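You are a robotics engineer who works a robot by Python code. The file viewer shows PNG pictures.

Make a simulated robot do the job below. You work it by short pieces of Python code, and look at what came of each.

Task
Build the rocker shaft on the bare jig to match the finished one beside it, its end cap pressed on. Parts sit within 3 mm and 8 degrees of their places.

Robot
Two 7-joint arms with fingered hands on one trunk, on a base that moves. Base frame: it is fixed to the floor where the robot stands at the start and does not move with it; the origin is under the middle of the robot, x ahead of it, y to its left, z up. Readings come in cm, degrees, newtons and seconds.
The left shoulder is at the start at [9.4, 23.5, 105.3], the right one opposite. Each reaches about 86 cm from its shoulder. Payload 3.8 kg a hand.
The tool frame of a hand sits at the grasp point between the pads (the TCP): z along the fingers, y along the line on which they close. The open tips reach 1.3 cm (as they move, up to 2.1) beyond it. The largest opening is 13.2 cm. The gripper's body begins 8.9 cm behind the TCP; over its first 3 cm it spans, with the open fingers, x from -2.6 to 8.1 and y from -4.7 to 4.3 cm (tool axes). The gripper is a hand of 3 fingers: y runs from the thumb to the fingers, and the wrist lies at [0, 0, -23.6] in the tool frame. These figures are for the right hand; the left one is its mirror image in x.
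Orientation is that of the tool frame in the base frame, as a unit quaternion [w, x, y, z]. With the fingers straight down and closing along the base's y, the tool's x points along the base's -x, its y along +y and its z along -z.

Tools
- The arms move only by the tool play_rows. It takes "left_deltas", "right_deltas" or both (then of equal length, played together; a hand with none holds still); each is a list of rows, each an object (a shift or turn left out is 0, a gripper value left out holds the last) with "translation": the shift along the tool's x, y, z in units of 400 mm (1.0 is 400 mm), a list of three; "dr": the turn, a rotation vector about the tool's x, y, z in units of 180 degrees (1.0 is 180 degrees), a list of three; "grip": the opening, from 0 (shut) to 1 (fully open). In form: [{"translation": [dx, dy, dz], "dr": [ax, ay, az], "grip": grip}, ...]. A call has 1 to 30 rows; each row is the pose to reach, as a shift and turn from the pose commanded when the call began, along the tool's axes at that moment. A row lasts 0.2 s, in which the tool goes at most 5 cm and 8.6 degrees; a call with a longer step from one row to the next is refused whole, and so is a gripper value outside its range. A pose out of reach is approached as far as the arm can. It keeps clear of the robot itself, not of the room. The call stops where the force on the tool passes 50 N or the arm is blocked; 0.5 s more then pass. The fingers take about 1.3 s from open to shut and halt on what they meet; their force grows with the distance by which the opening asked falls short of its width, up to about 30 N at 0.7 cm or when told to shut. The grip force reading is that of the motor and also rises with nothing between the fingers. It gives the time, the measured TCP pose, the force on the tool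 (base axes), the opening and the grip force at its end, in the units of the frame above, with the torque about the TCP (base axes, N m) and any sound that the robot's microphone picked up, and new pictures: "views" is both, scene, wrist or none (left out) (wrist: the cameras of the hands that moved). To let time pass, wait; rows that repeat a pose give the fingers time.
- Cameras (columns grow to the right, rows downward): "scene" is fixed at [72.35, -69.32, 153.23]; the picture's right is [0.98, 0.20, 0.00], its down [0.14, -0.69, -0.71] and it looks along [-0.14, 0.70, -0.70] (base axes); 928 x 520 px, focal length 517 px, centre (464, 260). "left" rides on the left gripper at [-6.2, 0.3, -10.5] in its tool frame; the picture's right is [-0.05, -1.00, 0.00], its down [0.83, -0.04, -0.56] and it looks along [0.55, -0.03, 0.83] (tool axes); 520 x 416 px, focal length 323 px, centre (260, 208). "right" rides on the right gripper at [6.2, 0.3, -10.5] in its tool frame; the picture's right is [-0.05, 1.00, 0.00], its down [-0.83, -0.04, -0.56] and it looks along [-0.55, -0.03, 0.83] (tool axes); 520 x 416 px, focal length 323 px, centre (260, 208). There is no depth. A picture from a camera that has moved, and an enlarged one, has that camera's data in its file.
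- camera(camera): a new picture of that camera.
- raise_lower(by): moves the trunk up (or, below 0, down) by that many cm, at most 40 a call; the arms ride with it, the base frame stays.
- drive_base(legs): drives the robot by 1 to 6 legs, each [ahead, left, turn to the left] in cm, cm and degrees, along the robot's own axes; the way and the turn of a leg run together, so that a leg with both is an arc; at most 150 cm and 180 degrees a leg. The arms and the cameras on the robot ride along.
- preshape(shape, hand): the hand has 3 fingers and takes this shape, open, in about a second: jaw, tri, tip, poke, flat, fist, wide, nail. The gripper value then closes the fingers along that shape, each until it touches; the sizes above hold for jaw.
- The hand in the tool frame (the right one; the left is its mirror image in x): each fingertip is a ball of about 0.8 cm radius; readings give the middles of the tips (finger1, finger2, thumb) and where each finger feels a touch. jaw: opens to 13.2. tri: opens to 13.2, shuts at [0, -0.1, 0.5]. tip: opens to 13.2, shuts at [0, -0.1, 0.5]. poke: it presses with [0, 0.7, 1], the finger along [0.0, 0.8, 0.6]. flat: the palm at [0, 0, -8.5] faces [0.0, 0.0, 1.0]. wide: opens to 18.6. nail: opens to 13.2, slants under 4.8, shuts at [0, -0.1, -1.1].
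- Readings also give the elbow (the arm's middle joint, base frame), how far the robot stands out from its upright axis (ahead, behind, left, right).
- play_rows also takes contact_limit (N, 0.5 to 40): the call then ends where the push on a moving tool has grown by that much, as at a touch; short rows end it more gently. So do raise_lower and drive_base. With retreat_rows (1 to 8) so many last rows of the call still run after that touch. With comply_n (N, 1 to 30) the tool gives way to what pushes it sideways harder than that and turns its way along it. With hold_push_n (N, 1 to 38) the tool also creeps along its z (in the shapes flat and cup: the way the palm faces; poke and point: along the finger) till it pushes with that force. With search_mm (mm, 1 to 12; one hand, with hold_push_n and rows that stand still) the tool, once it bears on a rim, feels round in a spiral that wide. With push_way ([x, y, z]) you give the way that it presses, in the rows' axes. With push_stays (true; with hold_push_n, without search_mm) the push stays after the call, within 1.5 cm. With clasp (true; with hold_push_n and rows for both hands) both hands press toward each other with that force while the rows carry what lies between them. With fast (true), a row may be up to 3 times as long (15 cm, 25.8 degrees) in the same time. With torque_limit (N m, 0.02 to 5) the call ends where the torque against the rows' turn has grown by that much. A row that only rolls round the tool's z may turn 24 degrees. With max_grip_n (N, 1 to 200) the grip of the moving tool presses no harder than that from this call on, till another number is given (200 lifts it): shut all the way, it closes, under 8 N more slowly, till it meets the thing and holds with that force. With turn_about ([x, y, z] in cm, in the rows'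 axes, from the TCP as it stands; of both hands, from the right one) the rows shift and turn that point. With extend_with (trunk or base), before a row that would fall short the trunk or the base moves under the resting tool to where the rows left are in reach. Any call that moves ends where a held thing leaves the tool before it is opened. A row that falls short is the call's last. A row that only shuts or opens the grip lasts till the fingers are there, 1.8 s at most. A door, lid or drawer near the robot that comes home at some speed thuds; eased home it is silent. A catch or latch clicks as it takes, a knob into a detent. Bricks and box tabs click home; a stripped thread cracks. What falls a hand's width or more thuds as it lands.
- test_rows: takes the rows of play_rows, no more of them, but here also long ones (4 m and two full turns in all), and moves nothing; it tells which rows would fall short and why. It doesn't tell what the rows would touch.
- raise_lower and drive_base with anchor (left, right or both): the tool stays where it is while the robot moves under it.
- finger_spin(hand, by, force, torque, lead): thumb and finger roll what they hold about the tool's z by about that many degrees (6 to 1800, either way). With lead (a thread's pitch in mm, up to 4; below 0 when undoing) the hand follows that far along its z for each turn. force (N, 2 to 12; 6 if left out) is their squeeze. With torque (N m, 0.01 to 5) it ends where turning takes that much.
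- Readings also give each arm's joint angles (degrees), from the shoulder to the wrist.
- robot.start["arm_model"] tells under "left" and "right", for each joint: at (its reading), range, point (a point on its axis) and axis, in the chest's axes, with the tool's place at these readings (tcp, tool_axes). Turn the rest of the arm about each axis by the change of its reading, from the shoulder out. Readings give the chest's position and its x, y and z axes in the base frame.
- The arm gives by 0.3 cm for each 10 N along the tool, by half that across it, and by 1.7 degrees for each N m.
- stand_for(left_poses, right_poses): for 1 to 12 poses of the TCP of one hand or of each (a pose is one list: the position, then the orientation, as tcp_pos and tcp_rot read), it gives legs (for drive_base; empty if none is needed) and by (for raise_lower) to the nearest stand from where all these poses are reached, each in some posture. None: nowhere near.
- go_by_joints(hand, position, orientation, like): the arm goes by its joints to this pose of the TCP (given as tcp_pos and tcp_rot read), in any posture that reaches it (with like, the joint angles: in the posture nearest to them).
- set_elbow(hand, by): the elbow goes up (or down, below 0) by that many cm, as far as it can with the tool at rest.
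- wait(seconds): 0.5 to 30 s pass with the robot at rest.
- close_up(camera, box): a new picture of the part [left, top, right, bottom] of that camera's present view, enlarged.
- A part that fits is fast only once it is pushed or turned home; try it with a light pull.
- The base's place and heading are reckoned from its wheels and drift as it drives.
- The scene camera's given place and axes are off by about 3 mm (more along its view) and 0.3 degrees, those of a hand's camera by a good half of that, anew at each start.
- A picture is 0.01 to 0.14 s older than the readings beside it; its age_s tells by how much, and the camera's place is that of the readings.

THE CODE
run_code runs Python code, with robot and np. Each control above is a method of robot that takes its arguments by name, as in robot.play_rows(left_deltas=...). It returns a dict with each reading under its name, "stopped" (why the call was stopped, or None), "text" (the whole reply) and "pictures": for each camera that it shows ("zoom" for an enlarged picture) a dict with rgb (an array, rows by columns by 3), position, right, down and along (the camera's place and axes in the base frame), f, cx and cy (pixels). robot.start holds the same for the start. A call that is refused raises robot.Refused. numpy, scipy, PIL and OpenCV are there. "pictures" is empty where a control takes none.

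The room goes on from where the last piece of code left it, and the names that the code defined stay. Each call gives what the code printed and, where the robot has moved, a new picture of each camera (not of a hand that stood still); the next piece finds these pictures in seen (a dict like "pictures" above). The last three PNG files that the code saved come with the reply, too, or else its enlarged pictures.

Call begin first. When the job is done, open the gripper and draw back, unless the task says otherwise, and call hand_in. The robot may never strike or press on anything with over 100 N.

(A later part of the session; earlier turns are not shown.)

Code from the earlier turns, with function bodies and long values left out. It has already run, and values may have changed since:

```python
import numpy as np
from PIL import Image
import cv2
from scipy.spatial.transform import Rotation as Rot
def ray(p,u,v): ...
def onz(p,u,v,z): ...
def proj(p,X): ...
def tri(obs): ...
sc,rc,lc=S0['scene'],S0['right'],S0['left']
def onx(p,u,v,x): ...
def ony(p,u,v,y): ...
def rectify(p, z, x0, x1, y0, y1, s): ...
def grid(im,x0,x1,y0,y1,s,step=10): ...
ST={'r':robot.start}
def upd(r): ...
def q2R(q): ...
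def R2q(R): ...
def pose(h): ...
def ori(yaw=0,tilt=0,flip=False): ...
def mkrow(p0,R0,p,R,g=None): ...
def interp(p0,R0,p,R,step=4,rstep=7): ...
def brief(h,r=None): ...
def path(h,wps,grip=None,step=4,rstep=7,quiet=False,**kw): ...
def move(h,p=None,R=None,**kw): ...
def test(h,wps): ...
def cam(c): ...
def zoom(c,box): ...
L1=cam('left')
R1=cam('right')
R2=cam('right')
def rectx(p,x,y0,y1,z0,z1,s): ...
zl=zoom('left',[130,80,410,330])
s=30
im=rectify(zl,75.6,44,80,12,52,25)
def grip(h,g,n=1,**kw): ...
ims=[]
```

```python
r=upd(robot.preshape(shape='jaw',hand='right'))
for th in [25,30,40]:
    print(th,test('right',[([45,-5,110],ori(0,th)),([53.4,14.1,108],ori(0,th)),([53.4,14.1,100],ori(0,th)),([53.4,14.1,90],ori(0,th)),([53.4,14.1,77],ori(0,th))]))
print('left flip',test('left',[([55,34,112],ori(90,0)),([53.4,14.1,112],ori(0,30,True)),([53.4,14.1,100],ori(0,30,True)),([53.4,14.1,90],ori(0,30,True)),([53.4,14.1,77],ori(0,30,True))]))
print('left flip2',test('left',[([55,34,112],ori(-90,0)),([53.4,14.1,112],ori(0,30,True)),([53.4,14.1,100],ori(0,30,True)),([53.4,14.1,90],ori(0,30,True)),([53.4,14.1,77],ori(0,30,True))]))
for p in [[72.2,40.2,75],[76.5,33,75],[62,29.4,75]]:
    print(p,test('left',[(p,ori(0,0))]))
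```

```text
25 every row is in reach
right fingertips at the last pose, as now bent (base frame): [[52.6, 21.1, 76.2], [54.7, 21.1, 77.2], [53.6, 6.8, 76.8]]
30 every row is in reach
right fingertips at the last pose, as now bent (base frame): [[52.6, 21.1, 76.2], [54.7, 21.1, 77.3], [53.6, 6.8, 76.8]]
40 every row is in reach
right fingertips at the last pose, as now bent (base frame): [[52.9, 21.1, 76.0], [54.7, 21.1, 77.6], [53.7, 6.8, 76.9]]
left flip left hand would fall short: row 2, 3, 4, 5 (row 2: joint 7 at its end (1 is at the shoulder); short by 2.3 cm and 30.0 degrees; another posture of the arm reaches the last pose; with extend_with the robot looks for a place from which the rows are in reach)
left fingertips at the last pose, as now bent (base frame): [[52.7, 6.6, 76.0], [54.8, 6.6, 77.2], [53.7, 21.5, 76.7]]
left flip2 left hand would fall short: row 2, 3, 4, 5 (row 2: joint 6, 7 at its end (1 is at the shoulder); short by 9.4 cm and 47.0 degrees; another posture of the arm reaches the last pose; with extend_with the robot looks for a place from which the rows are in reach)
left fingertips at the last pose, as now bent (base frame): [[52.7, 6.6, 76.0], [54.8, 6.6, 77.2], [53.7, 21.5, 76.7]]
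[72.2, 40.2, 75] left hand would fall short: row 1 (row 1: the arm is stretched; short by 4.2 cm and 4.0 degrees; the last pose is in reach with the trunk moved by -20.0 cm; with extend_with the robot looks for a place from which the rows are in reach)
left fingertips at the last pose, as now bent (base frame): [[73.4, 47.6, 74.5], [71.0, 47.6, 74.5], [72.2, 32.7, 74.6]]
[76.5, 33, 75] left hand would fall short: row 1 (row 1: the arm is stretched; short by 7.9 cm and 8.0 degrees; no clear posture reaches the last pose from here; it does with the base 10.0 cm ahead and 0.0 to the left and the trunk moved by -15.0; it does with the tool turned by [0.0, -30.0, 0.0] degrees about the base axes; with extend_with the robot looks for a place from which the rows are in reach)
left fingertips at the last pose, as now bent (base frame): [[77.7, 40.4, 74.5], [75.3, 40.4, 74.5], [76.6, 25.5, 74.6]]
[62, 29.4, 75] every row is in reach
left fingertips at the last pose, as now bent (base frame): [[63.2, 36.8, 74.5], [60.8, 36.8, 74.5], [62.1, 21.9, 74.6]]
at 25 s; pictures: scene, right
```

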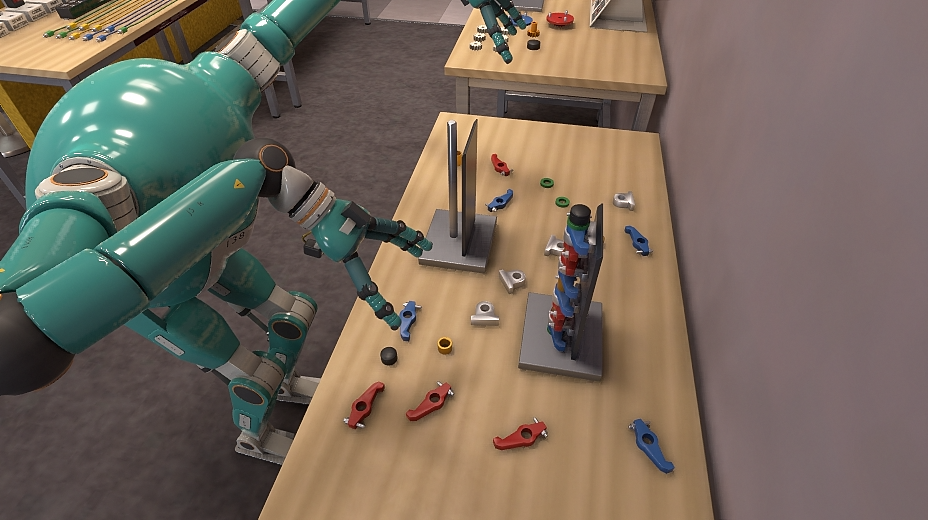

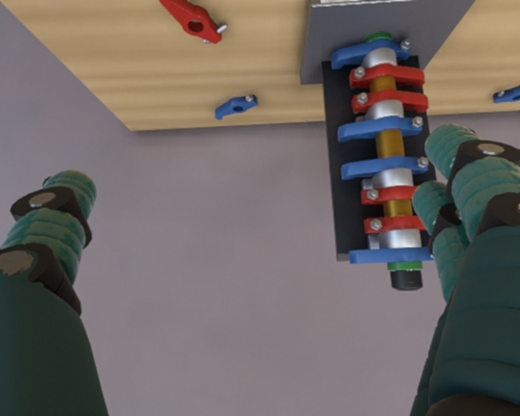

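```python
r=path('right',[([45,-12,102],ori(0,40)),([47,14.1,104],ori(0,40))])
RJ1=cam('right')
print(test('left',[([55,36,112],ori(45,0)),([53.4,30,104],ori(90,-45))]))
print(test('left',[([55,36,112],ori(45,0)),([53.4,30,104],ori(90,-30))]))
print(test('left',[([55,36,112],ori(-45,40)),([53.4,30,100],ori(-90,90))]))
zoom('right',[180,130,360,274])
```

```text
right p [ 46.86  14.21 104.14] z [ 0.64 -0.01 -0.77] y [ 0.    1.   -0.01] F [0.6, -0.1, -0.2] w 13.19 gf 0.0 J [146.5, 22.4, -75.0, 94.6, 78.3, -98.6, 12.3] el [36.9, -15.31, 121.69] stop None
every row is in reach
left fingertips at the last pose, as now bent (base frame): [[46.1, 30.5, 102.8], [46.1, 28.8, 104.5], [61.0, 29.7, 103.7]]
every row is in reach
left fingertips at the last pose, as now bent (base frame): [[46.1, 30.8, 103.0], [46.1, 28.7, 104.2], [61.0, 29.8, 103.7]]
every row is in reach
left fingertips at the last pose, as now bent (base frame): [[60.9, 29.5, 101.2], [60.9, 29.5, 98.8], [46.0, 29.6, 100.0]]
at 28 s; pictures: scene, right, 071_zoom.png
```

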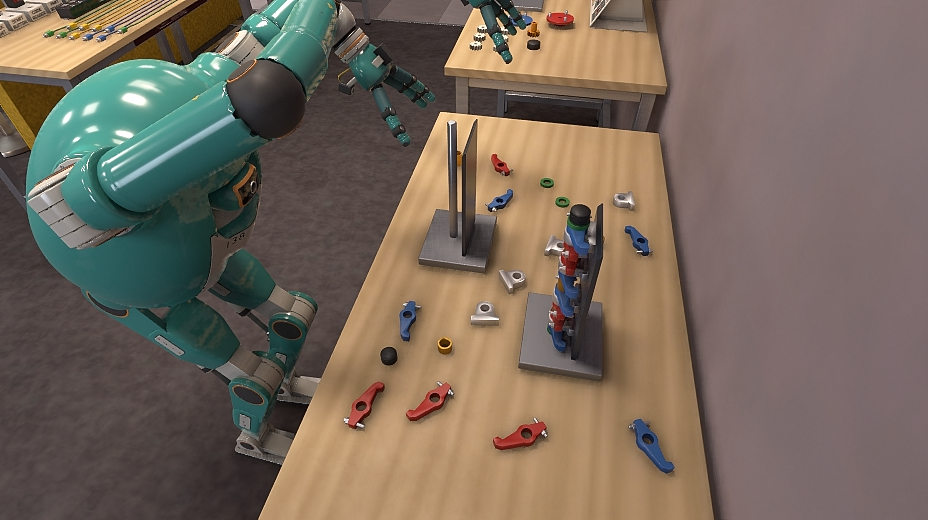

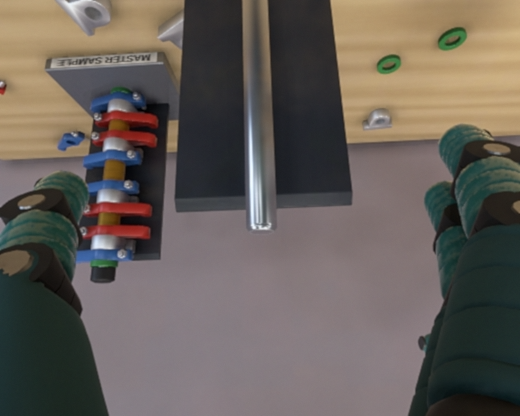

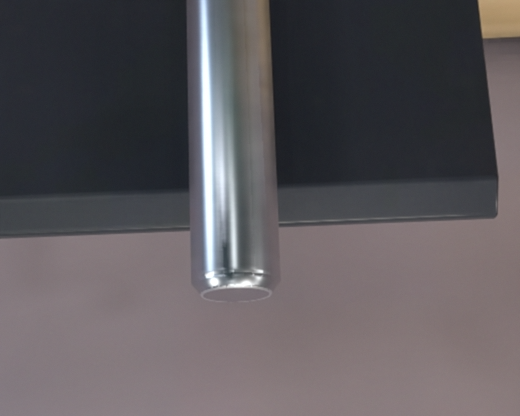

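```python
RJ1z=zoom('right',[180,130,360,274])
r=path('left',[([58,40,112],ori(45,0)),([55,36,104],ori(90,-45))])
LJ1=cam('left'); print(LJ1['position'],LJ1['along'])
print(proj(LJ1,[53.4,14.1,104]))
u,v=proj(LJ1,[53.4,14.1,103])
LJ1z=zoom('left',[u-80,v-64,u+80,v+64])
```

```text
left p [ 54.88  35.84 104.02] z [ 0.   -0.71 -0.7 ] y [-1. -0.  0.] F [-0.1, -0.8, -0.5] w 13.17 gf 0.1 J [125.8, 89.8, -89.9, 62.1, -30.6, 96.2, 6.0] el [25.77, 49.86, 115.06] stop None
[ 54.65  47.76 106.96] [ 0.03 -0.98 -0.19]
[237.05 241.1 ]
at 32 s; pictures: scene, left, 073_zoom.png, 076_zoom.png
```

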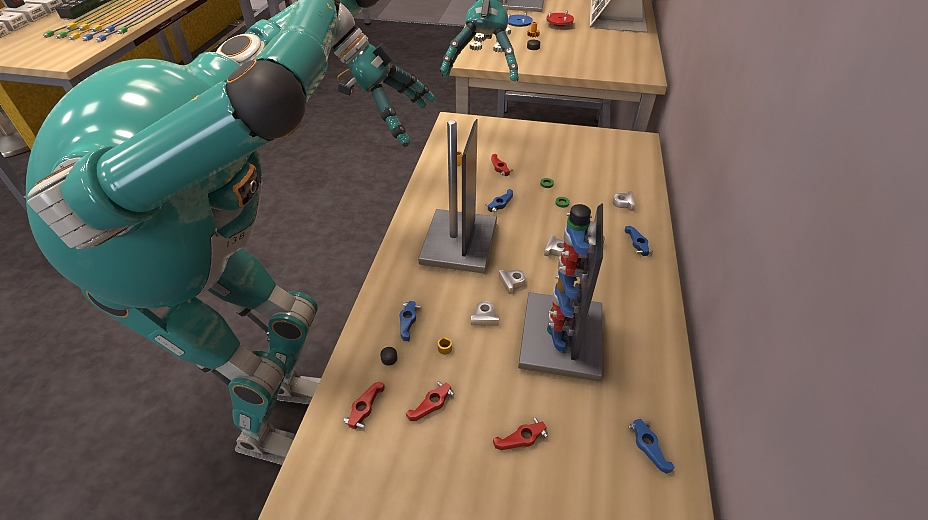

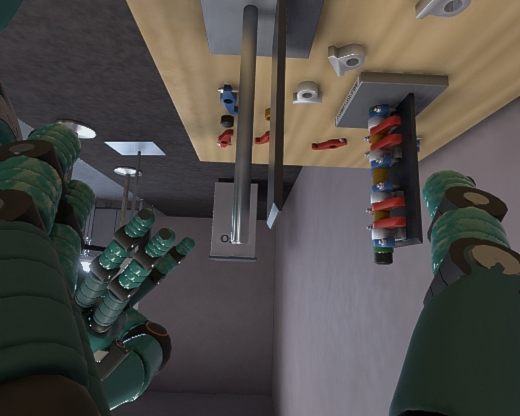

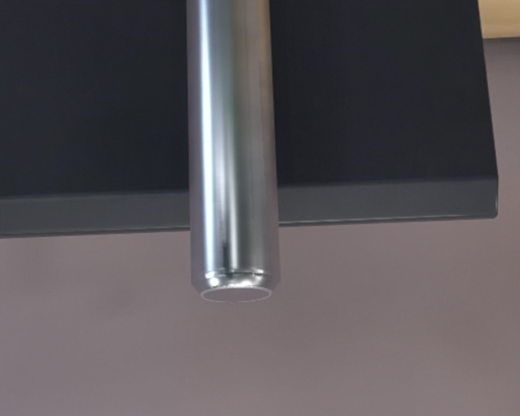

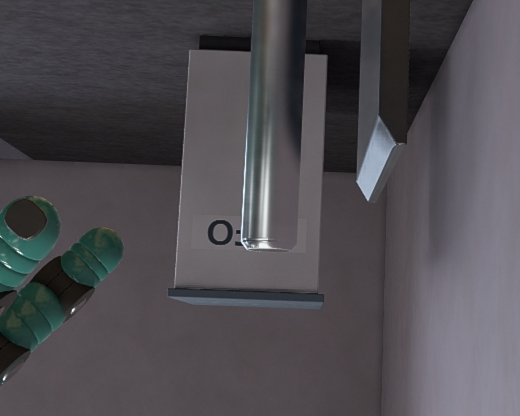

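```python
SZ=zoom('scene',[420,105,500,150])
print('shaft top',tri([(RJ1z,236.5,294.5),(LJ1z,268.5,245.5)]))
print('plate +y top corner',tri([(RJ1z,497,216),(LJ1z,404,144)]), 'front chamfer start',tri([(RJ1z,498,178),(LJ1z,380,116)]))
print('plate -y',tri([(RJ1,176,211),(LJ1z,373,202)]),tri([(RJ1,175,198),(LJ1z,357,180)]))
X=tri([(RJ1z,236.5,294.5),(LJ1z,268.5,245.5)])[0]
print('dia',onx(RJ1z,191,270,X[0]),onx(RJ1z,281,268,X[0]), onx(RJ1z,201,295,X[0]),onx(RJ1z,272,294,X[0]))
print('base',ony(LJ1,251,8,X[1]))
P=lambda p,R:list(p)+R2q(R)
rp=[P([53.4,14.1,108],ori(0,30)),P([53.4,14.1,77],ori(0,30))]
for lp in [[P([76.5,33,75],ori(0,0)),P([48,-3,75],ori(0,0))],[P([94,21,75],ori(0,0)),P([55,35,75],ori(0,0))],[P([94,21,75],ori(0,25)),P([48,-3,75],ori(0,25))]]:
    print(robot.stand_for(left_poses=lp)['text'].replace('\n',' '),'| with right:',robot.stand_for(left_poses=lp,right_poses=rp)['text'].replace('\n',' '))
```

```text
shaft top (array([ 53.71,  14.01, 104.35]), [0.23, 0.23])
plate +y top corner (array([ 57.37,  20.3 , 101.95]), [0.15, 0.15]) front chamfer start (array([ 56.71,  20.25, 101.21]), [0.15, 0.15])
plate -y (array([ 57.44,   7.77, 101.9 ]), [0.12, 0.12]) (array([ 56.8 ,   7.86, 101.11]), [0.15, 0.15])
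dia [ 53.71  13.09 104.05] [ 53.71  14.9  104.08] [ 53.71  13.28 104.57] [ 53.71  14.7  104.6 ]
base [53.64 14.01 75.79]
legs: [[22.5, 0.0, 0.0]] by: 0.0 | with right: legs: [[22.5, 0.0, 0.0]] by: 0.0
legs: [[30.0, -7.5, 0.0], [0.0, 0.0, -15.0]] by: 0.0 | with right: legs: [[22.5, 0.0, 0.0], [0.0, 0.0, -15.0]] by: 0.0
legs: [[15.0, 7.5, 0.0], [0.0, 0.0, -30.0]] by: 0.0 | with right: legs: [[15.0, 7.5, 0.0], [0.0, 0.0, -30.0]] by: 0.0
at 32 s; pictures: scene, 078_zoom.png
```

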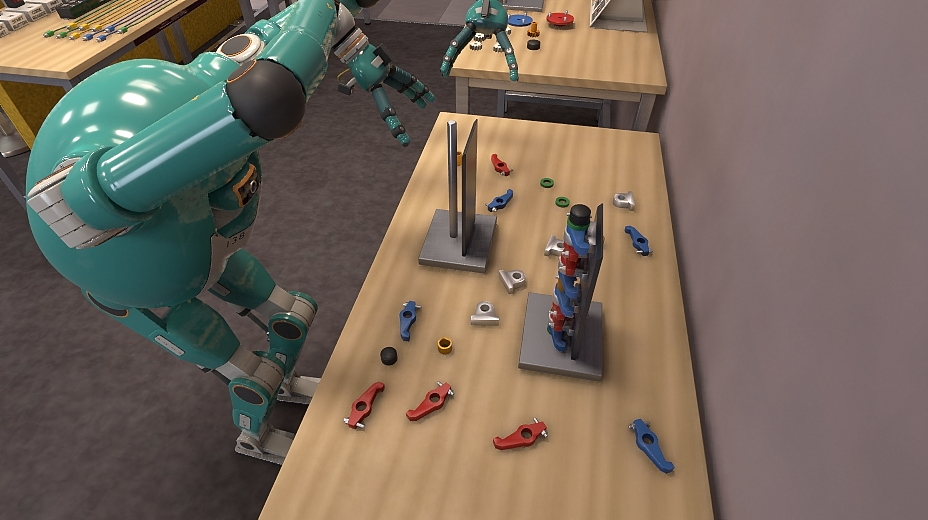

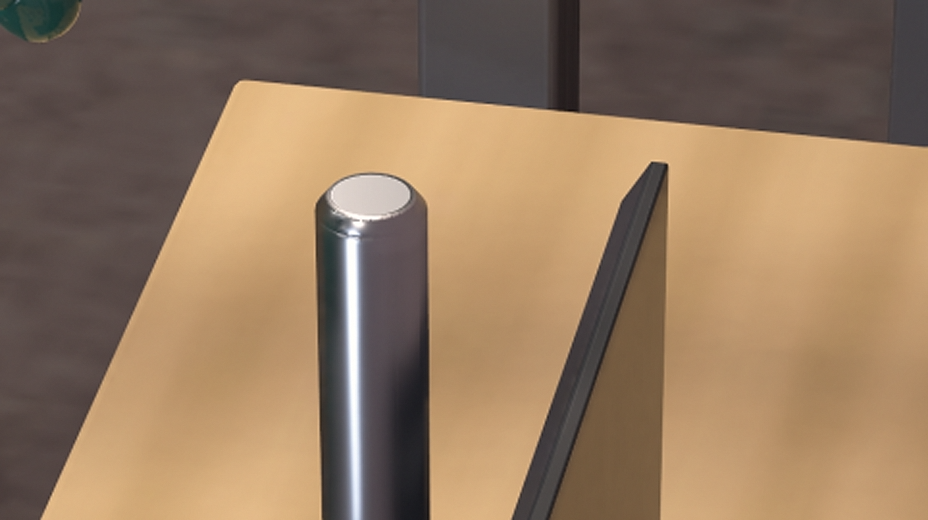

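```python
r=path('right',[([44,-12,100],ori(0,35)),([50,-22,97],ori(0,35))])
r=path('left',[([58,42,100],ori(45,0)),([62,40,92],ori(0,10))])
r=upd(robot.raise_lower(by=-15,anchor='both'))
print(r['text'])
for p in [[72.2,40.2,75],[76.5,33,75],[76.7,16.2,75],[85,21,75]]:
    print(p,test('left',[(p,ori(0,0))]).split('\n')[0])
```

```text
right p [ 50.07 -22.22  96.81] z [ 0.57  0.01 -0.82] y [-0.01  1.    0.  ] F [-0.5, 0.3, 0.2] w 13.19 gf 0.1 J [121.1, 90.3, -70.5, 135.3, 78.0, -80.8, -14.1] el [25.46, -49.97, 115.07] stop None
left p [62.22 40.1  91.99] z [ 0.18 -0.   -0.98] y [ 0.  1. -0.] F [0.2, 0.3, 0.8] w 13.17 gf 0.3 J [125.9, 82.6, -94.1, 76.5, -76.4, 79.4, -70.3] el [29.15, 47.31, 115.14] stop None
time: 41.6
left_tcp_pos: [62.18, 40.13, 91.99]
left_tcp_rot: [0.087, 0.0, 0.996, -0.001]
left_wrist_force: [-0.3, 0.0, 0.1]
left_torque: [-0.01, 0.02, -0.02]
left_grip_width: 13.17
left_grasp_force: 0.1
left_shape: jaw
left_fingertips: [[-1.21, 7.39, 0.47], [1.14, 7.48, 0.45], [-0.02, -7.5, 0.45]]
left_joint angles: [149.1, 84.2, -87.7, 69.9, -78.5, 101.1, -71.7]
left_elbow: [31.1, 46.46, 104.16]
right_tcp_pos: [50.08, -22.18, 96.83]
right_tcp_rot: [0.301, -0.002, 0.954, 0.001]
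right_wrist_force: [-0.4, -0.4, -0.4]
right_torque: [0.04, 0.04, -0.01]
right_grip_width: 13.19
right_grasp_force: 0.0
right_shape: jaw
right_fingertips: [[1.22, 7.41, 0.41], [-1.14, 7.36, 0.51], [-0.01, -7.53, 0.37]]
right_joint angles: [144.2, 88.4, -57.8, 123.9, 95.8, -100.8, -21.6]
right_elbow: [28.74, -48.19, 103.84]
trunk travel left (down, up): [-20.5, 27.7]
robot x, y, heading: [0.03, -0.16, -0.0]
stands out: [68.6, 30.2, 53.3, 55.1]
chest position: [7.39, 0.06, 91.29]
chest axes: [[0.7895, 0.0, -0.6138], [0.0, 1.0, 0.0], [0.6138, 0.0, 0.7895]]
[72.2, 40.2, 75] left hand would fall short: row 1 (row 1: the arm is stretched; short by 0.8 cm and 0.0 degrees; the last pose is in reach with the trunk moved by -5.0 cm; with extend_with the robot looks for a place from which the rows are in reach)
[76.5, 33, 75] left hand would fall short: row 1 (row 1: the arm is stretched; short by 5.0 cm and 2.0 degrees; no clear posture reaches the last pose from here; it does with the base 10.0 cm ahead and 0.0 to the left; it does with the tool turned by [21.0, -21.0, 0.0] degrees about the base axes; with extend_with the robot looks for a place from which the rows are in reach)
[76.7, 16.2, 75] left hand would fall short: row 1 (row 1: the arm is stretched; short by 5.7 cm and 1.0 degrees; no clear posture reaches the last pose from here; it does with the base 10.0 cm ahead and 0.0 to the left; it does with the tool turned by [0.0, -30.0, 0.0] degrees about the base axes; with extend_with the robot looks for a place from which the rows are in reach)
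[85, 21, 75] left hand would fall short: row 1 (row 1: the arm is stretched; short by 16.0 cm and 5.0 degrees; no clear posture reaches the last pose from here; it does with the base 20.0 cm ahead and 0.0 to the left; with extend_with the robot looks for a place from which the rows are in reach)
at 42 s; pictures: scene, right, left
```

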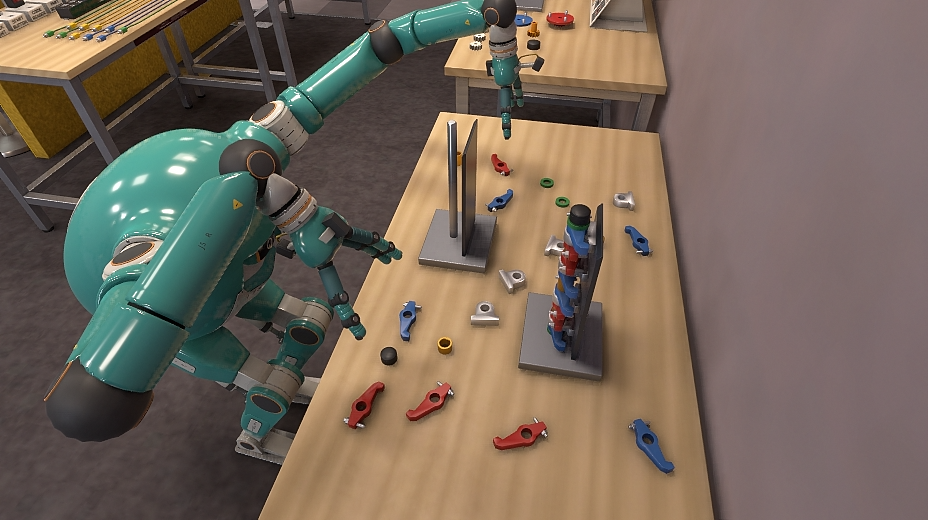

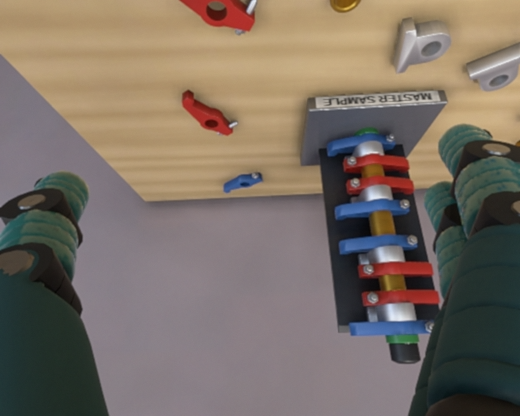

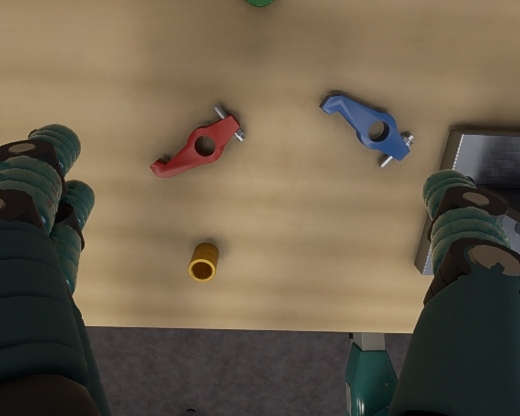

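```python
r=upd(robot.raise_lower(by=-5,anchor='both')); print(r['chest position'])
print(test('left',[([72.2,40.2,84],ori(0,8)),([72.2,40.2,75],ori(0,0))]))
r=move('left',[70,40.2,86],ori(0,10),grip=0.42)
La=cam('left')
def topview(p,c,z,half=6,s=50,name=None,step=1,marks=[]):
    uv=proj(p,[[c[0]+a*half,c[1]+b*half,z] for a in(-1,1) for b in(-1,1)])
    im=rectify(p,z,c[0]-half,c[0]+half,c[1]-half,c[1]+half,s)
    if name:
        g=im.copy()
        for x in np.arange(np.ceil(c[0]-half),c[0]+half,step):
            r_=int(round((c[0]+half-x)*s)); cv2.line(g,(0,r_),(12,r_),(255,255,255),1); cv2.putText(g,'%g'%x,(14,r_+4),0,0.4,(255,255,255),1)
        for y in np.arange(np.ceil(c[1]-half),c[1]+half,step):
            c_=int(round((c[1]+half-y)*s)); cv2.line(g,(c_,0),(c_,12),(255,255,255),1); cv2.putText(g,'%g'%y,(c_-8,24),0,0.4,(255,255,255),1)
        for m in marks:
            pt=(int(round((c[1]+half-m[1])*s)),int(round((c[0]+half-m[0])*s)))
            cv2.drawMarker(g,pt,(255,255,0),cv2.MARKER_CROSS,10,1)
            for rr in m[2:]: cv2.circle(g,pt,int(round(rr*s)),(255,255,0),1)
        Image.fromarray(g).save(name)
    return im
def zoomat(c,X,rad):
    p=cam(c); X=np.array(X,float); u,v=proj(p,X); d=(X-p['position'])@p['along']; w=max(rad/d*p['f'],35)
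    H,W=p['rgb'].shape[:2]; ww=w*W/H
    if 2*w>=H: return p
    u=np.clip(u,ww,W-ww); v=np.clip(v,w,H-w)
    return zoom(c,[round(u-ww),round(v-w),round(u+ww),round(v+w)])
Lz=zoomat('left',[72.2,40.2,74.8],4)
topview(Lz,[72.2,40.2],74.8,3.5,70,'t.png',marks=[(72.2,40.2,1.6,0.95)]);
```

```text
[8.7, -0.01, 86.27]
every row is in reach
left fingertips at the last pose, as now bent (base frame): [[73.4, 47.7, 74.5], [71.0, 47.7, 74.5], [72.2, 32.8, 74.6]]
left p [69.95 40.28 86.08] z [ 0.17 -0.   -0.98] y [ 0.  1. -0.] F [-0.3, 0.4, -0.2] w 8.91 gf 0.1 J [148.7, 70.7, -86.3, 44.9, -82.6, 100.6, -83.4] el [37.81, 40.83, 98.31] stop None
at 45 s; pictures: scene, left, t.png
```

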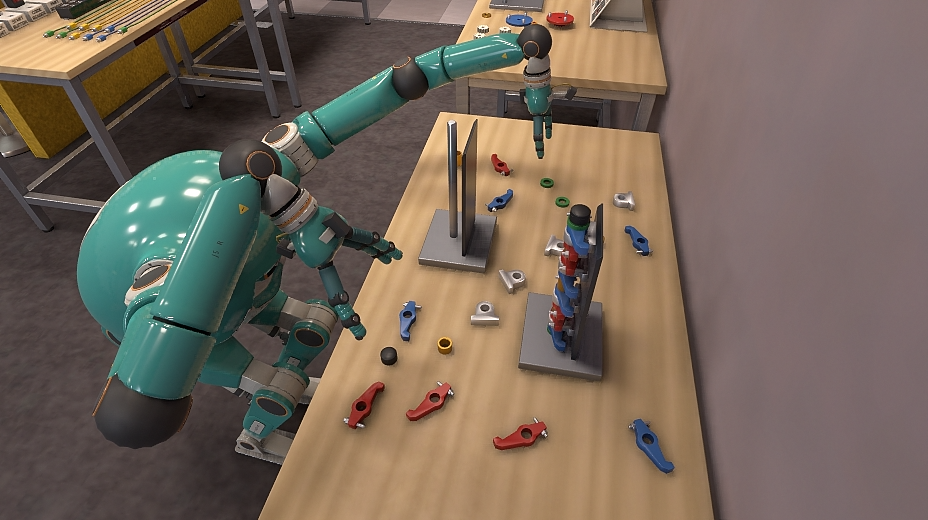

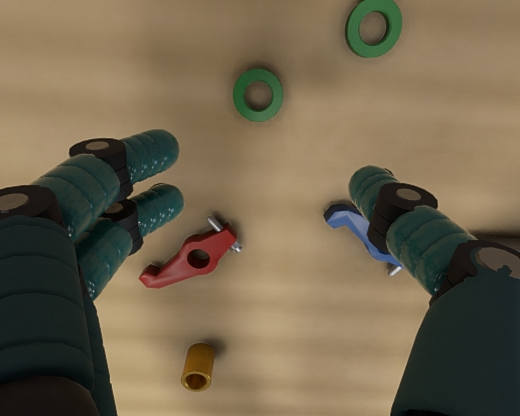

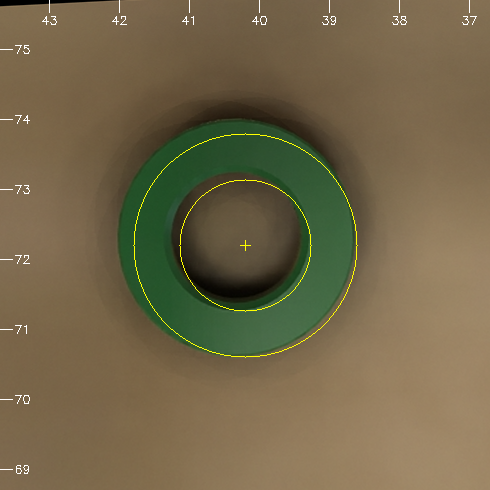

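```python
def goto(h,p,R=None,tol=0.05,it=3,**kw):
    p=np.array(p,float)
    if R is None: R=pose(h)[1]
    r=move(h,p,R,quiet=True,**kw)
    kw.pop('grip',None)
    for i in range(it):
        pm,Rm=pose(h)
        if r['stopped'] or (np.linalg.norm(pm-p)<tol and np.degrees(Rot.from_matrix(Rm.T@R).magnitude())<0.3) or np.linalg.norm(pm-p)>1: break
        r=move(h,p,R,quiet=True,**kw)
    brief(h); return r
def tips(h):
    p,R=pose(h); return np.array(ST['r'][h+'_fingertips'])@R.T+p
r=goto('left',[72.3,40.35,77.5],ori(0,0),grip=0.42)
Lb=cam('left')
r=move('left',[72.3,40.35,74.6],None,step=0.2,contact_limit=3)
print(r['text']); print(tips('left'))
```

```text
left p [71.88 40.36 77.83] z [ 0.02  0.   -1.  ] y [0. 1. 0.] F [-0.1, -0.1, 0.5] w 5.57 gf 0.1 J [141.2, 51.6, -88.5, 9.7, -83.2, 102.5, -101.3] el [44.05, 31.85, 94.12] stop None
!! stopped: stopped in row 15 (left hand): the force on the tool changed by as much as was asked; the commanded pose now lies on the row's line, as far along as the tool got err 0.81
left p [72.26 40.3  75.41] z [ 0.02  0.01 -1.  ] y [0.   1.   0.01] F [0.3, 0.2, 1.4] w 5.53 gf 0.2 J [138.3, 57.4, -87.2, 22.9, -82.2, 99.5, -94.3] el [42.83, 35.06, 93.26] stop stopped in row 15 (left hand): the force on the tool changed by as much as was asked; the commanded pose now lies on the row's line, as far along as the tool got
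time: 51.2
left_tcp_pos: [72.26, 40.3, 75.41]
left_tcp_rot: [0.009, 0.001, 1.0, 0.003]
left_wrist_force: [0.3, 0.2, 1.4]
left_torque: [0.06, 0.0, -0.01]
left_grip_width: 5.53
left_grasp_force: 0.2
left_shape: jaw
left_fingertips: [[-1.17, 3.58, 0.49], [1.17, 3.62, 0.5], [-0.01, -3.67, 0.41]]
left_touch: [-, [1.68, 3.59, 1.53], -]
left_joint angles: [138.3, 57.4, -87.2, 22.9, -82.2, 99.5, -94.3]
left_elbow: [42.83, 35.06, 93.26]
right_tcp_pos: [50.1, -22.15, 96.87]
right_tcp_rot: [0.301, -0.002, 0.954, 0.001]
right_wrist_force: [-0.3, -0.1, 0.5]
right_torque: [-0.01, 0.05, 0.01]
right_grip_width: 13.19
right_grasp_force: 0.1
right_shape: jaw
right_fingertips: [[1.22, 7.41, 0.41], [-1.14, 7.36, 0.51], [-0.01, -7.53, 0.37]]
right_joint angles: [153.3, 84.8, -54.6, 117.2, 99.2, -109.5, -23.1]
right_elbow: [31.39, -46.6, 99.9]
left joints allow a turn about the tool's z of: [70.0, -260.0]
trunk travel left (down, up): [-15.5, 32.6]
robot x, y, heading: [0.03, -0.16, -0.0]
stands out: [80.7, 30.5, 47.0, 53.9]
chest position: [8.91, 0.02, 86.03]
chest axes: [[0.7548, 0.0, -0.656], [0.0, 1.0, 0.0001], [0.656, -0.0001, 0.7548]]
stopped in row 15 (left hand): the force on the tool changed by as much as was asked; the commanded pose now lies on the row's line, as far along as the tool got
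[[73.45 43.88 74.96]
 [71.11 43.93 74.91]
 [72.27 36.63 74.98]]
at 51 s; pictures: scene, left
```

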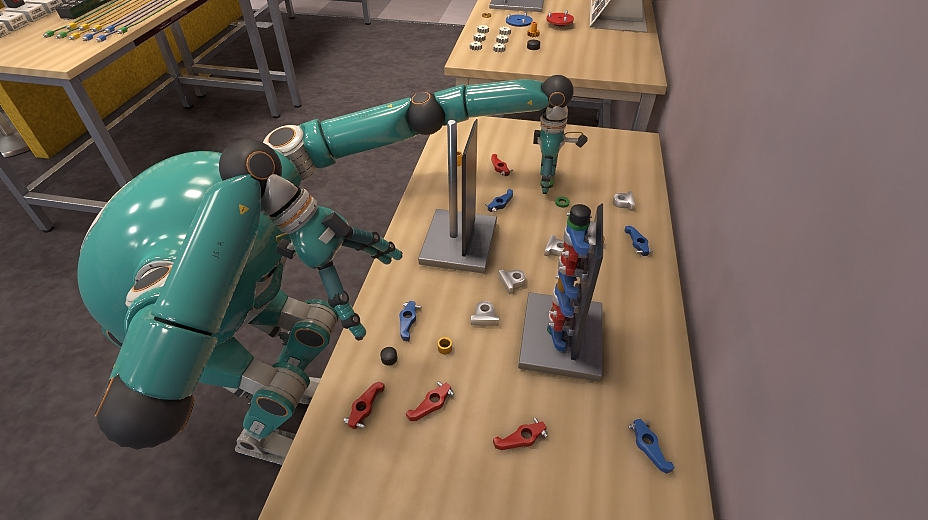

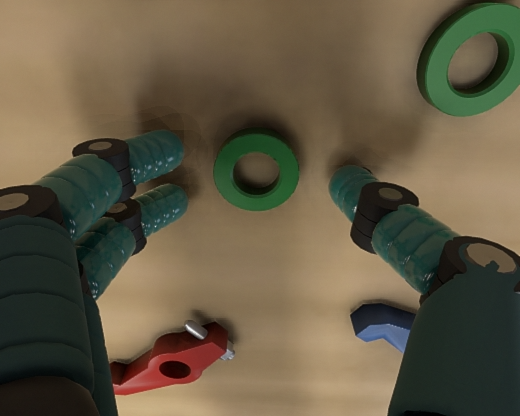

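```python
r=grip('left',0.0,max_grip_n=8); brief('left'); print(r['left_fingertips'],r.get('left_touch'))
p,R=pose('left')
r=move('left',p+[-1,0,3],None,step=0.6); print(r['left_fingertips'],r.get('left_touch'))
```

```text
left p [72.13 40.28 75.71] z [ 0.02  0.01 -1.  ] y [0.   1.   0.01] F [0.5, 1.1, 3.1] w 2.46 gf 5.8 J [138.3, 57.4, -87.2, 22.8, -82.2, 99.5, -94.3] el [42.83, 35.06, 93.26] stop None
[[-1.21, 2.29, 0.6], [1.23, 2.02, 0.58], [0.06, -2.19, 0.53]] [[-0.79, 1.67, 0.77], [1.32, 1.85, 1.34], [-0.05, -1.55, 0.71]]
!! stopped: stopped in row 5 (left hand): the held thing left the tool; the commanded pose is now the measured one err 1.89
left p [71.75 40.1  76.93] z [ 0.02  0.01 -1.  ] y [0.   1.   0.01] F [-0.4, 0.1, 0.6] w 0.85 gf 0.1 J [139.8, 58.2, -87.1, 23.8, -82.5, 100.9, -93.9] el [42.64, 35.33, 94.06] stop stopped in row 5 (left hand): the held thing left the tool; the commanded pose is now the measured one
[[-1.22, 1.4, 0.49], [1.25, 1.19, 0.51], [-0.02, -1.11, 0.39]] None
at 54 s; pictures: scene, left
```

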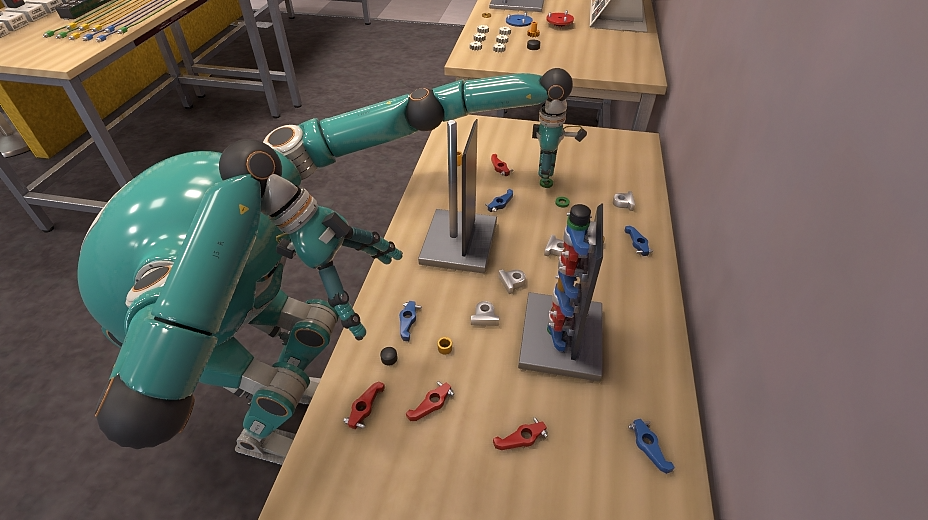

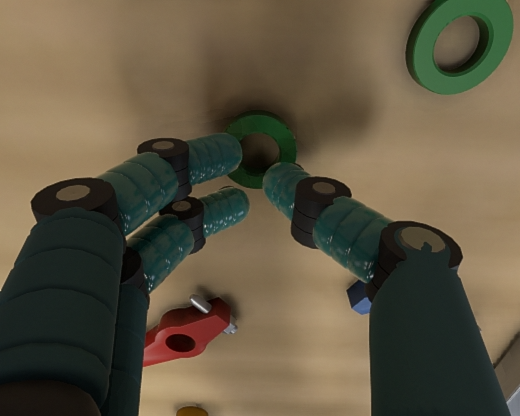

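```python
r=move('left',[71,40.3,80],ori(0,3))
r=upd(robot.preshape(shape='nail',hand='left'))
r=grip('left',0.345); brief('left'); print(r['left_fingertips'])
def findring(p,c,z,ro,col,half=3.5,s=60,name='t.png',ri=None):
    im=rectify(p,z,c[0]-half,c[0]+half,c[1]-half,c[1]+half,s).astype(float)
    R_,G_,B_=im[...,0],im[...,1],im[...,2]
    m={'green':(G_>R_*1.15)&(G_>B_*1.15)}[col].astype(np.float32)
    n=int(ro*s)+8; yy,xx=np.mgrid[-n:n+1,-n:n+1]; rr=np.hypot(xx,yy)/s
    k=((rr<ro)&(rr>1.05)).astype(np.float32)-1.0*((rr>=ro)&(rr<ro+0.12))
    sc_=cv2.filter2D(m,-1,k.astype(np.float32),borderType=cv2.BORDER_CONSTANT)
    i,j=np.unravel_index(sc_.argmax(),sc_.shape)
    X=np.array([c[0]+half-i/s,c[1]+half-j/s])
    topview(p,c,z,half,s,name,marks=[(X[0],X[1],ro,0.97)]); return X
Lz=zoomat('left',[72.2,40.2,74.8],3.6)
print(findring(Lz,[72.2,40.2],74.85,1.68,'green'))
```

```text
left p [70.91 40.54 79.89] z [ 0.05  0.   -1.  ] y [0. 1. 0.] F [-0.9, -0.1, -0.1] w 0.01 gf 8.1 J [142.6, 63.2, -86.5, 32.2, -82.7, 101.6, -89.8] el [41.31, 37.84, 95.68] stop None
left p [70.89 40.55 79.89] z [ 0.05  0.   -1.  ] y [0. 1. 0.] F [-0.1, 0.1, -0.3] w 4.66 gf 0.0 J [142.6, 63.1, -86.5, 32.0, -82.7, 101.6, -89.9] el [41.31, 37.84, 95.68] stop None
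[[-1.19, 3.0, -1.18], [1.14, 2.95, -1.09], [0.06, -3.25, -1.11]]
[72.27 40.4 ]
at 59 s; pictures: scene, left, t.png
```

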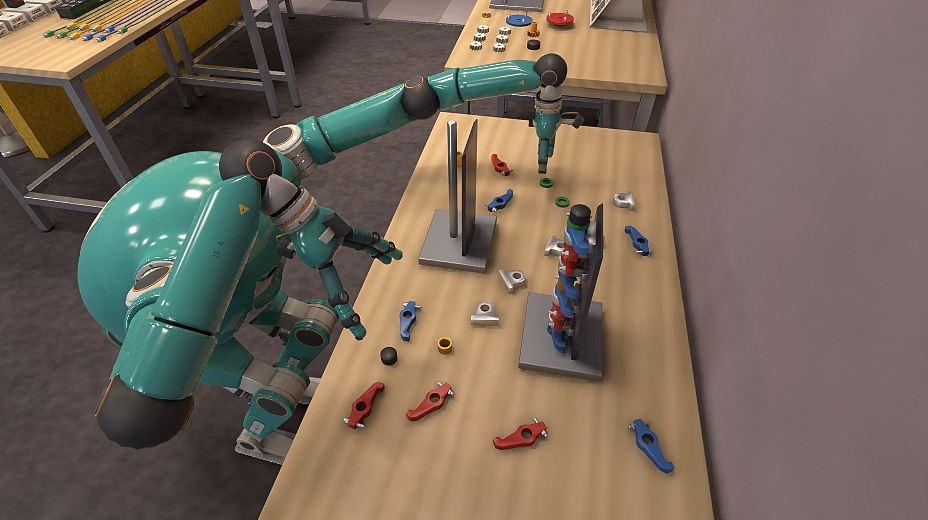

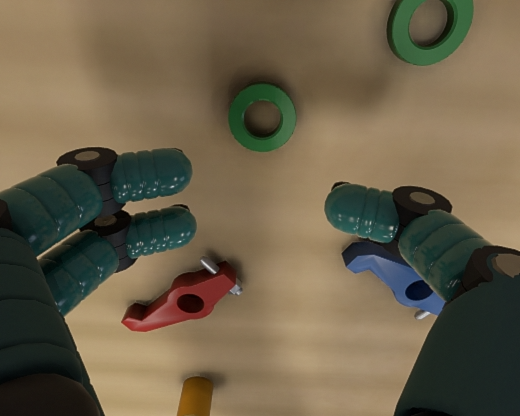

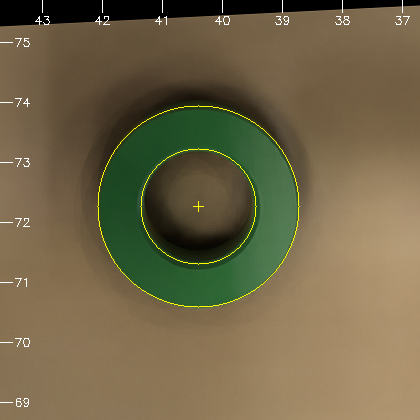

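```python
r=goto('left',[72.27,40.4,75.0],ori(0,0))
r=move('left',[72.27,40.4,73.2],None,step=0.15,contact_limit=3)
print(tips('left'),r.get('left_touch'))
r=grip('left',0.0,max_grip_n=6,hold_push_n=3); brief('left'); print(r['left_fingertips'],r.get('left_touch'))
p,R=pose('left')
r=move('left',p+[-0.6,0,3.2],None,step=0.8); print(r['left_fingertips'],r.get('left_touch'))
```

```text
left p [72.2  40.38 74.96] z [ 0.    0.01 -1.  ] y [-0.    1.    0.01] F [-0.2, -0.1, -0.5] w 4.36 gf 0.0 J [138.1, 50.4, -87.2, 8.3, -83.4, 100.8, -101.6] el [44.47, 31.5, 92.53] stop None
!! stopped: stopped in row 11 (left hand): the force on the tool changed by as much as was asked; the commanded pose now lies on the row's line, as far along as the tool got err 0.62
left p [72.31 40.23 73.79] z [ 0.    0.01 -1.  ] y [-0.    1.    0.01] F [0.1, 0.9, 1.2] w 4.39 gf 0.1 J [136.2, 56.5, -86.2, 21.8, -82.5, 98.8, -94.5] el [43.09, 34.94, 92.18] stop stopped in row 11 (left hand): the force on the tool changed by as much as was asked; the commanded pose now lies on the row's line, as far along as the tool got
[[73.49 43.38 74.99]
 [71.04 43.4  74.86]
 [72.34 37.   74.85]] [None, [1.3, 2.8, -0.23], None]
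left p [72.07 40.18 73.62] z [ 0.    0.01 -1.  ] y [-0.    1.    0.01] F [-0.4, -0.3, 1.0] w 2.7 gf 5.7 J [136.0, 57.1, -86.1, 22.8, -82.5, 98.6, -94.0] el [43.13, 35.11, 92.05] stop None
[[-1.17, 1.98, -1.03], [1.22, 2.09, -1.04], [-0.01, -2.3, -1.31]] [[-0.79, 1.43, -0.9], [0.93, 1.56, -0.82], [-0.02, -1.58, -1.23]]
left p [71.7  40.29 76.79] z [ 0.    0.01 -1.  ] y [-0.    1.    0.01] F [0.0, -0.5, 0.7] w 2.66 gf 6.1 J [139.4, 55.9, -86.6, 19.1, -83.4, 101.8, -96.0] el [42.88, 34.18, 94.06] stop None
[[-1.17, 1.98, -1.03], [1.22, 2.09, -1.04], [0.09, -2.32, -1.23]] [[-0.7, 1.5, -0.82], [0.81, 1.36, -0.87], [0.01, -1.6, -1.14]]
at 67 s; pictures: scene, left
```

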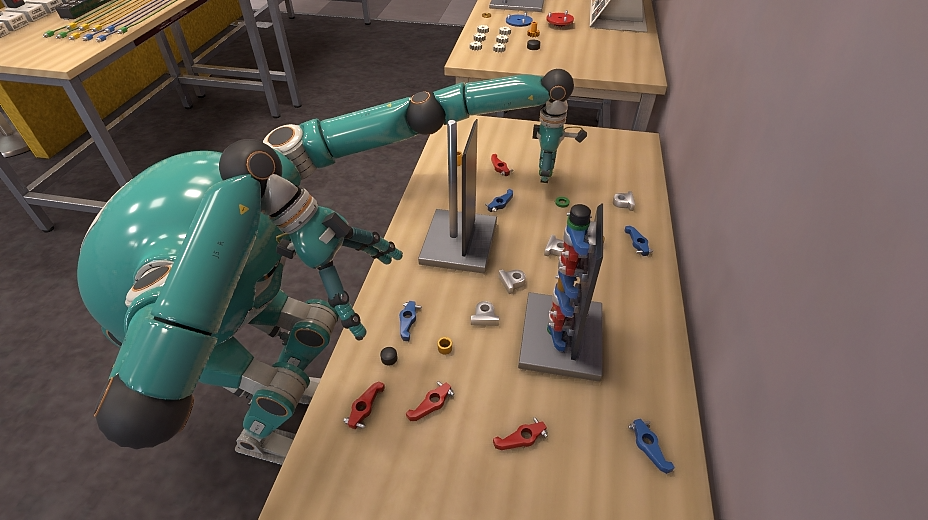

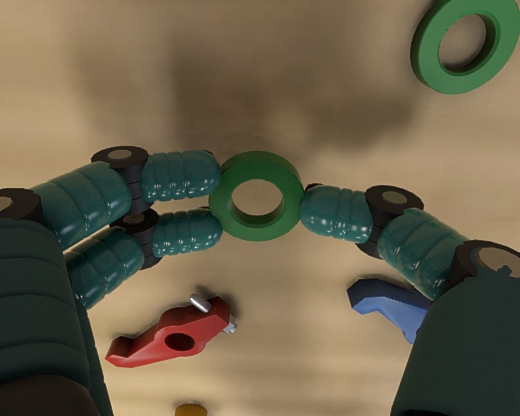

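```python
r=path('left',[([70,40.3,82],None),([55,40,88],ori(0,0))],step=3)
r=upd(robot.raise_lower(by=18,anchor='both')); print(r['chest position'],r['trunk travel left (down, up)'],r['stopped'])
r=move('right',[48,-38,92],ori(0,30))
print(test('left',[([40,30,88],ori(0,0)),([40,0,88],ori(0,0)),([57.9,-14.5,82],ori(0,0)),([57.9,-14.5,76],ori(0,0))]))
print(test('left',[([40,30,88],ori(0,0)),([40,0,88],ori(0,0)),([46,-1.5,76],ori(0,0))]))
brief('left')
```

```text
left p [55.02 40.07 88.06] z [-0. -0. -1.] y [ 0.  1. -0.] F [-0.3, 0.3, -0.5] w 2.65 gf 6.0 J [156.0, 90.9, -86.3, 79.9, -73.6, 115.0, -65.5] el [29.71, 49.0, 98.57] stop None
[5.04, 0.04, 103.49] [-33.6, 14.5] None
right p [ 47.83 -38.08  92.02] z [ 0.5  -0.   -0.86] y [0. 1. 0.] F [0.3, -0.4, 0.5] w 13.19 gf 0.0 J [110.8, 118.8, -72.7, 130.6, 88.5, -63.5, -46.0] el [10.77, -54.42, 113.48] stop None
every row is in reach
left fingertips at the last pose, as now bent (base frame): [[59.0, -12.5, 77.3], [56.6, -12.5, 77.3], [57.8, -16.8, 77.4]]
every row is in reach
left fingertips at the last pose, as now bent (base frame): [[47.1, 0.5, 77.3], [44.7, 0.5, 77.3], [45.9, -3.8, 77.4]]
left p [55.08 40.07 88.13] z [-0. -0. -1.] y [ 0.  1. -0.] F [0.6, 0.2, -0.2] w 2.65 gf 6.1 J [128.7, 88.9, -97.3, 87.0, -73.2, 86.1, -66.8] el [26.56, 49.53, 113.11] stop None
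at 74 s; pictures: scene, right, left
```

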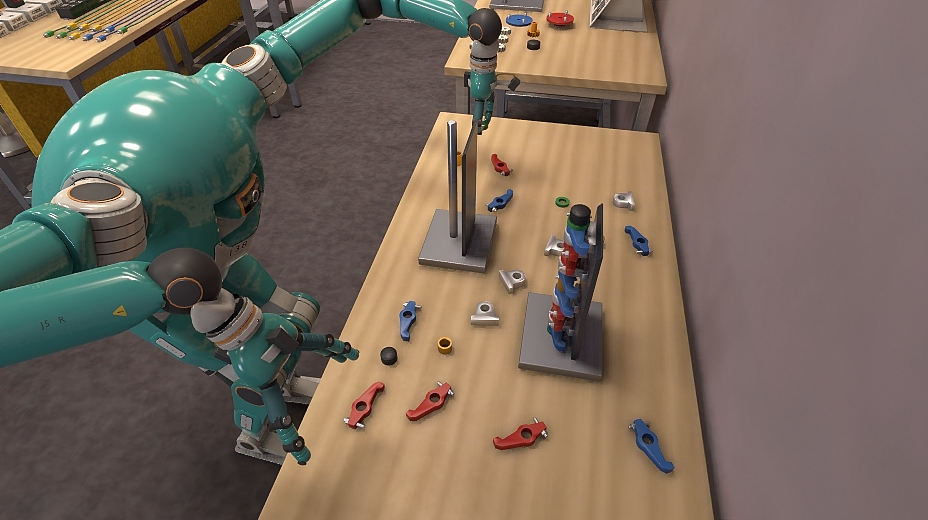

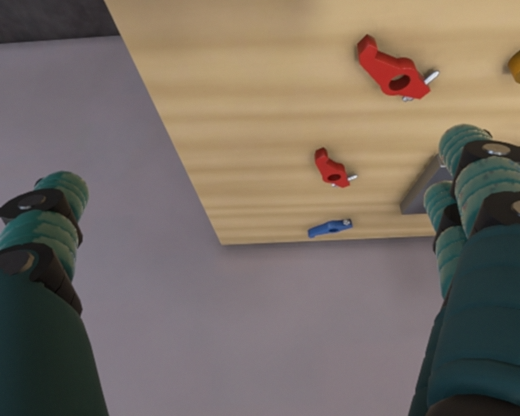

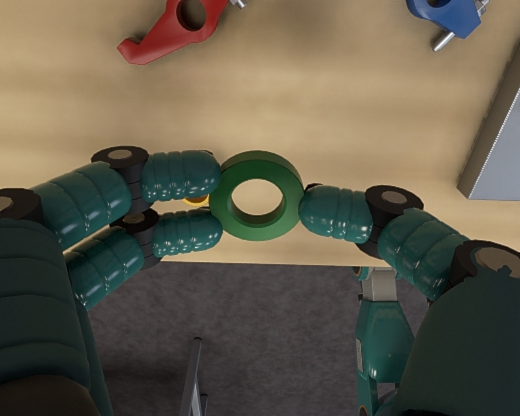

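```python
BOX={'jig':([52.8,7.7,74],[57.7,20.4,104.4]),'master':([75.4,-14.3,74],[81.8,-1.4,105.1])}
def clear(h):
    r=ST['r']; p,R=pose(h); el=np.array(r[h+'_elbow']); w=p-23.6*R[:,2]
    ch=np.array(r['chest position'])+np.array(r['chest axes']).T@np.array([3.9,23.5 if h=='left' else -23.5,2.6])
    cpos=p+R@np.array([-6.2 if h=='left' else 6.2,0.3,-10.5])
    segs={'upper':(ch,el,6),'fore':(el,w,5),'hand':(w,p-10*R[:,2],4.7),'cam':(cpos,cpos,2.5)}
    out={}
    for bn,(lo,hi) in BOX.items():
        best=(99,'')
        for sn,(a,b,rad) in segs.items():
            P_=a+(b-a)*np.linspace(0,1,20)[:,None]
            d=np.linalg.norm(np.maximum(np.maximum(np.array(lo)-P_,P_-np.array(hi)),0),axis=1).min()-rad
            best=min(best,(round(float(d),1),sn))
        out[bn]=best
    print('  clear',out); return out
for wp in [[40,30,88],[40,14,88],[42,-2,88],[50,-10,85]]:
    r=move('left',wp,ori(0,0),step=3); clear('left')
Lp=cam('left')
```

```text
left p [39.87 29.94 88.14] z [-0. -0. -1.] y [ 0.  1. -0.] F [-0.5, 0.3, -0.3] w 2.65 gf 6.3 J [131.8, 101.6, -93.0, 129.6, -73.9, 84.6, -36.0] el [20.29, 52.41, 113.86] stop None
  clear {'jig': (9.4, 'cam'), 'master': (40.6, 'cam')}
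left p [40.23 14.15 88.01] z [ 0.01 -0.   -1.  ] y [-0.01  1.   -0.  ] F [0.2, 0.2, -1.1] w 2.51 gf 6.0 J [136.3, 73.3, -91.4, 128.2, -72.3, 79.0, -8.7] el [32.72, 43.07, 116.22] stop None
  clear {'jig': (3.9, 'cam'), 'master': (30.6, 'cam')}
left p [41.94 -2.03 87.84] z [-0.01  0.01 -1.  ] y [0.   1.   0.01] F [1.3, 0.5, 0.0] w 2.51 gf 6.3 J [138.9, 42.8, -89.7, 106.8, -69.8, 78.6, 0.0] el [39.3, 27.14, 116.48] stop None
  clear {'jig': (8.1, 'cam'), 'master': (24.7, 'cam')}
left p [49.91 -9.94 85.07] z [-0.  0. -1.] y [ 0.  1. -0.] F [0.7, -0.6, -0.8] w 2.5 gf 6.1 J [135.0, 25.4, -91.0, 76.3, -71.2, 80.4, -13.4] el [40.25, 17.95, 112.97] stop None
  clear {'jig': (5.7, 'fore'), 'master': (16.7, 'cam')}
at 81 s; pictures: scene, left
```

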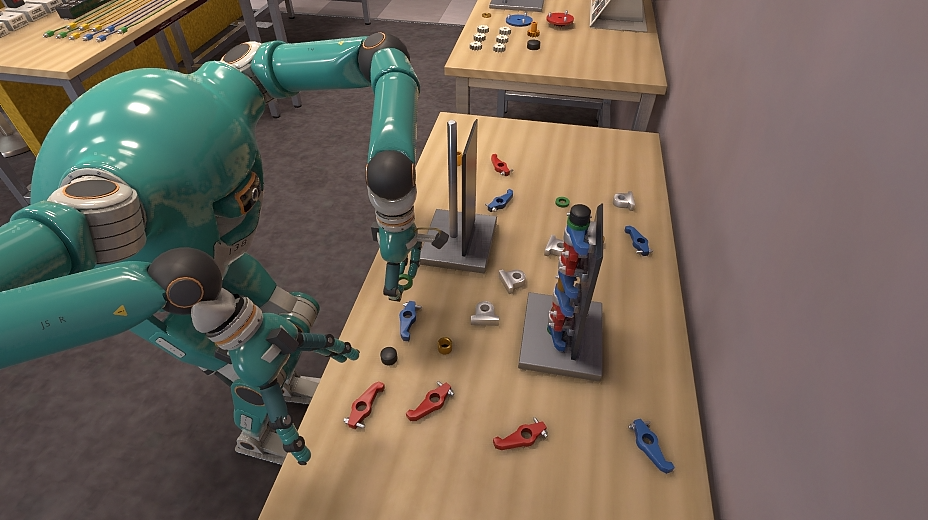

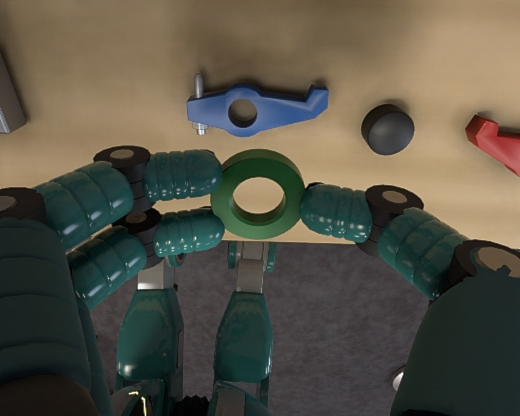

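```python
r=move('left',[57.9,-14.5,80.5],ori(0,0),step=2); clear('left'); print(r['left_fingertips'],r.get('left_touch'))
Lq=cam('left'); p,R=pose('left')
Lz=zoomat('left',p+[1.5,0,-1],4)
print('held',findring(Lz,p[:2],p[2]+1.15,1.68,'green',name='a.png'))
topview(Lz,[57.9,-14.5],75.85,3,70,'b.png',marks=[(57.9,-14.5,1.3,0.97)])
Sz=zoom('scene',[400,280,480,360])
```

```text
left p [ 57.95 -14.58  80.47] z [ 0. -0. -1.] y [-0.01  1.   -0.  ] F [0.2, 1.0, 0.2] w 2.46 gf 5.7 J [129.3, 3.5, -91.7, 30.9, -72.5, 84.3, -36.2] el [37.94, 7.55, 106.15] stop None
  clear {'jig': (6.2, 'fore'), 'master': (8.8, 'cam')}
[[-1.17, 1.98, -1.03], [1.2, 1.93, -1.09], [-0.02, -2.39, -1.19]] [[-0.68, 1.47, -0.68], [0.87, 1.41, -0.77], [0.03, -1.72, -1.02]]
held [ 57.95 -14.73]
at 82 s; pictures: scene, left, a.png, b.png
```

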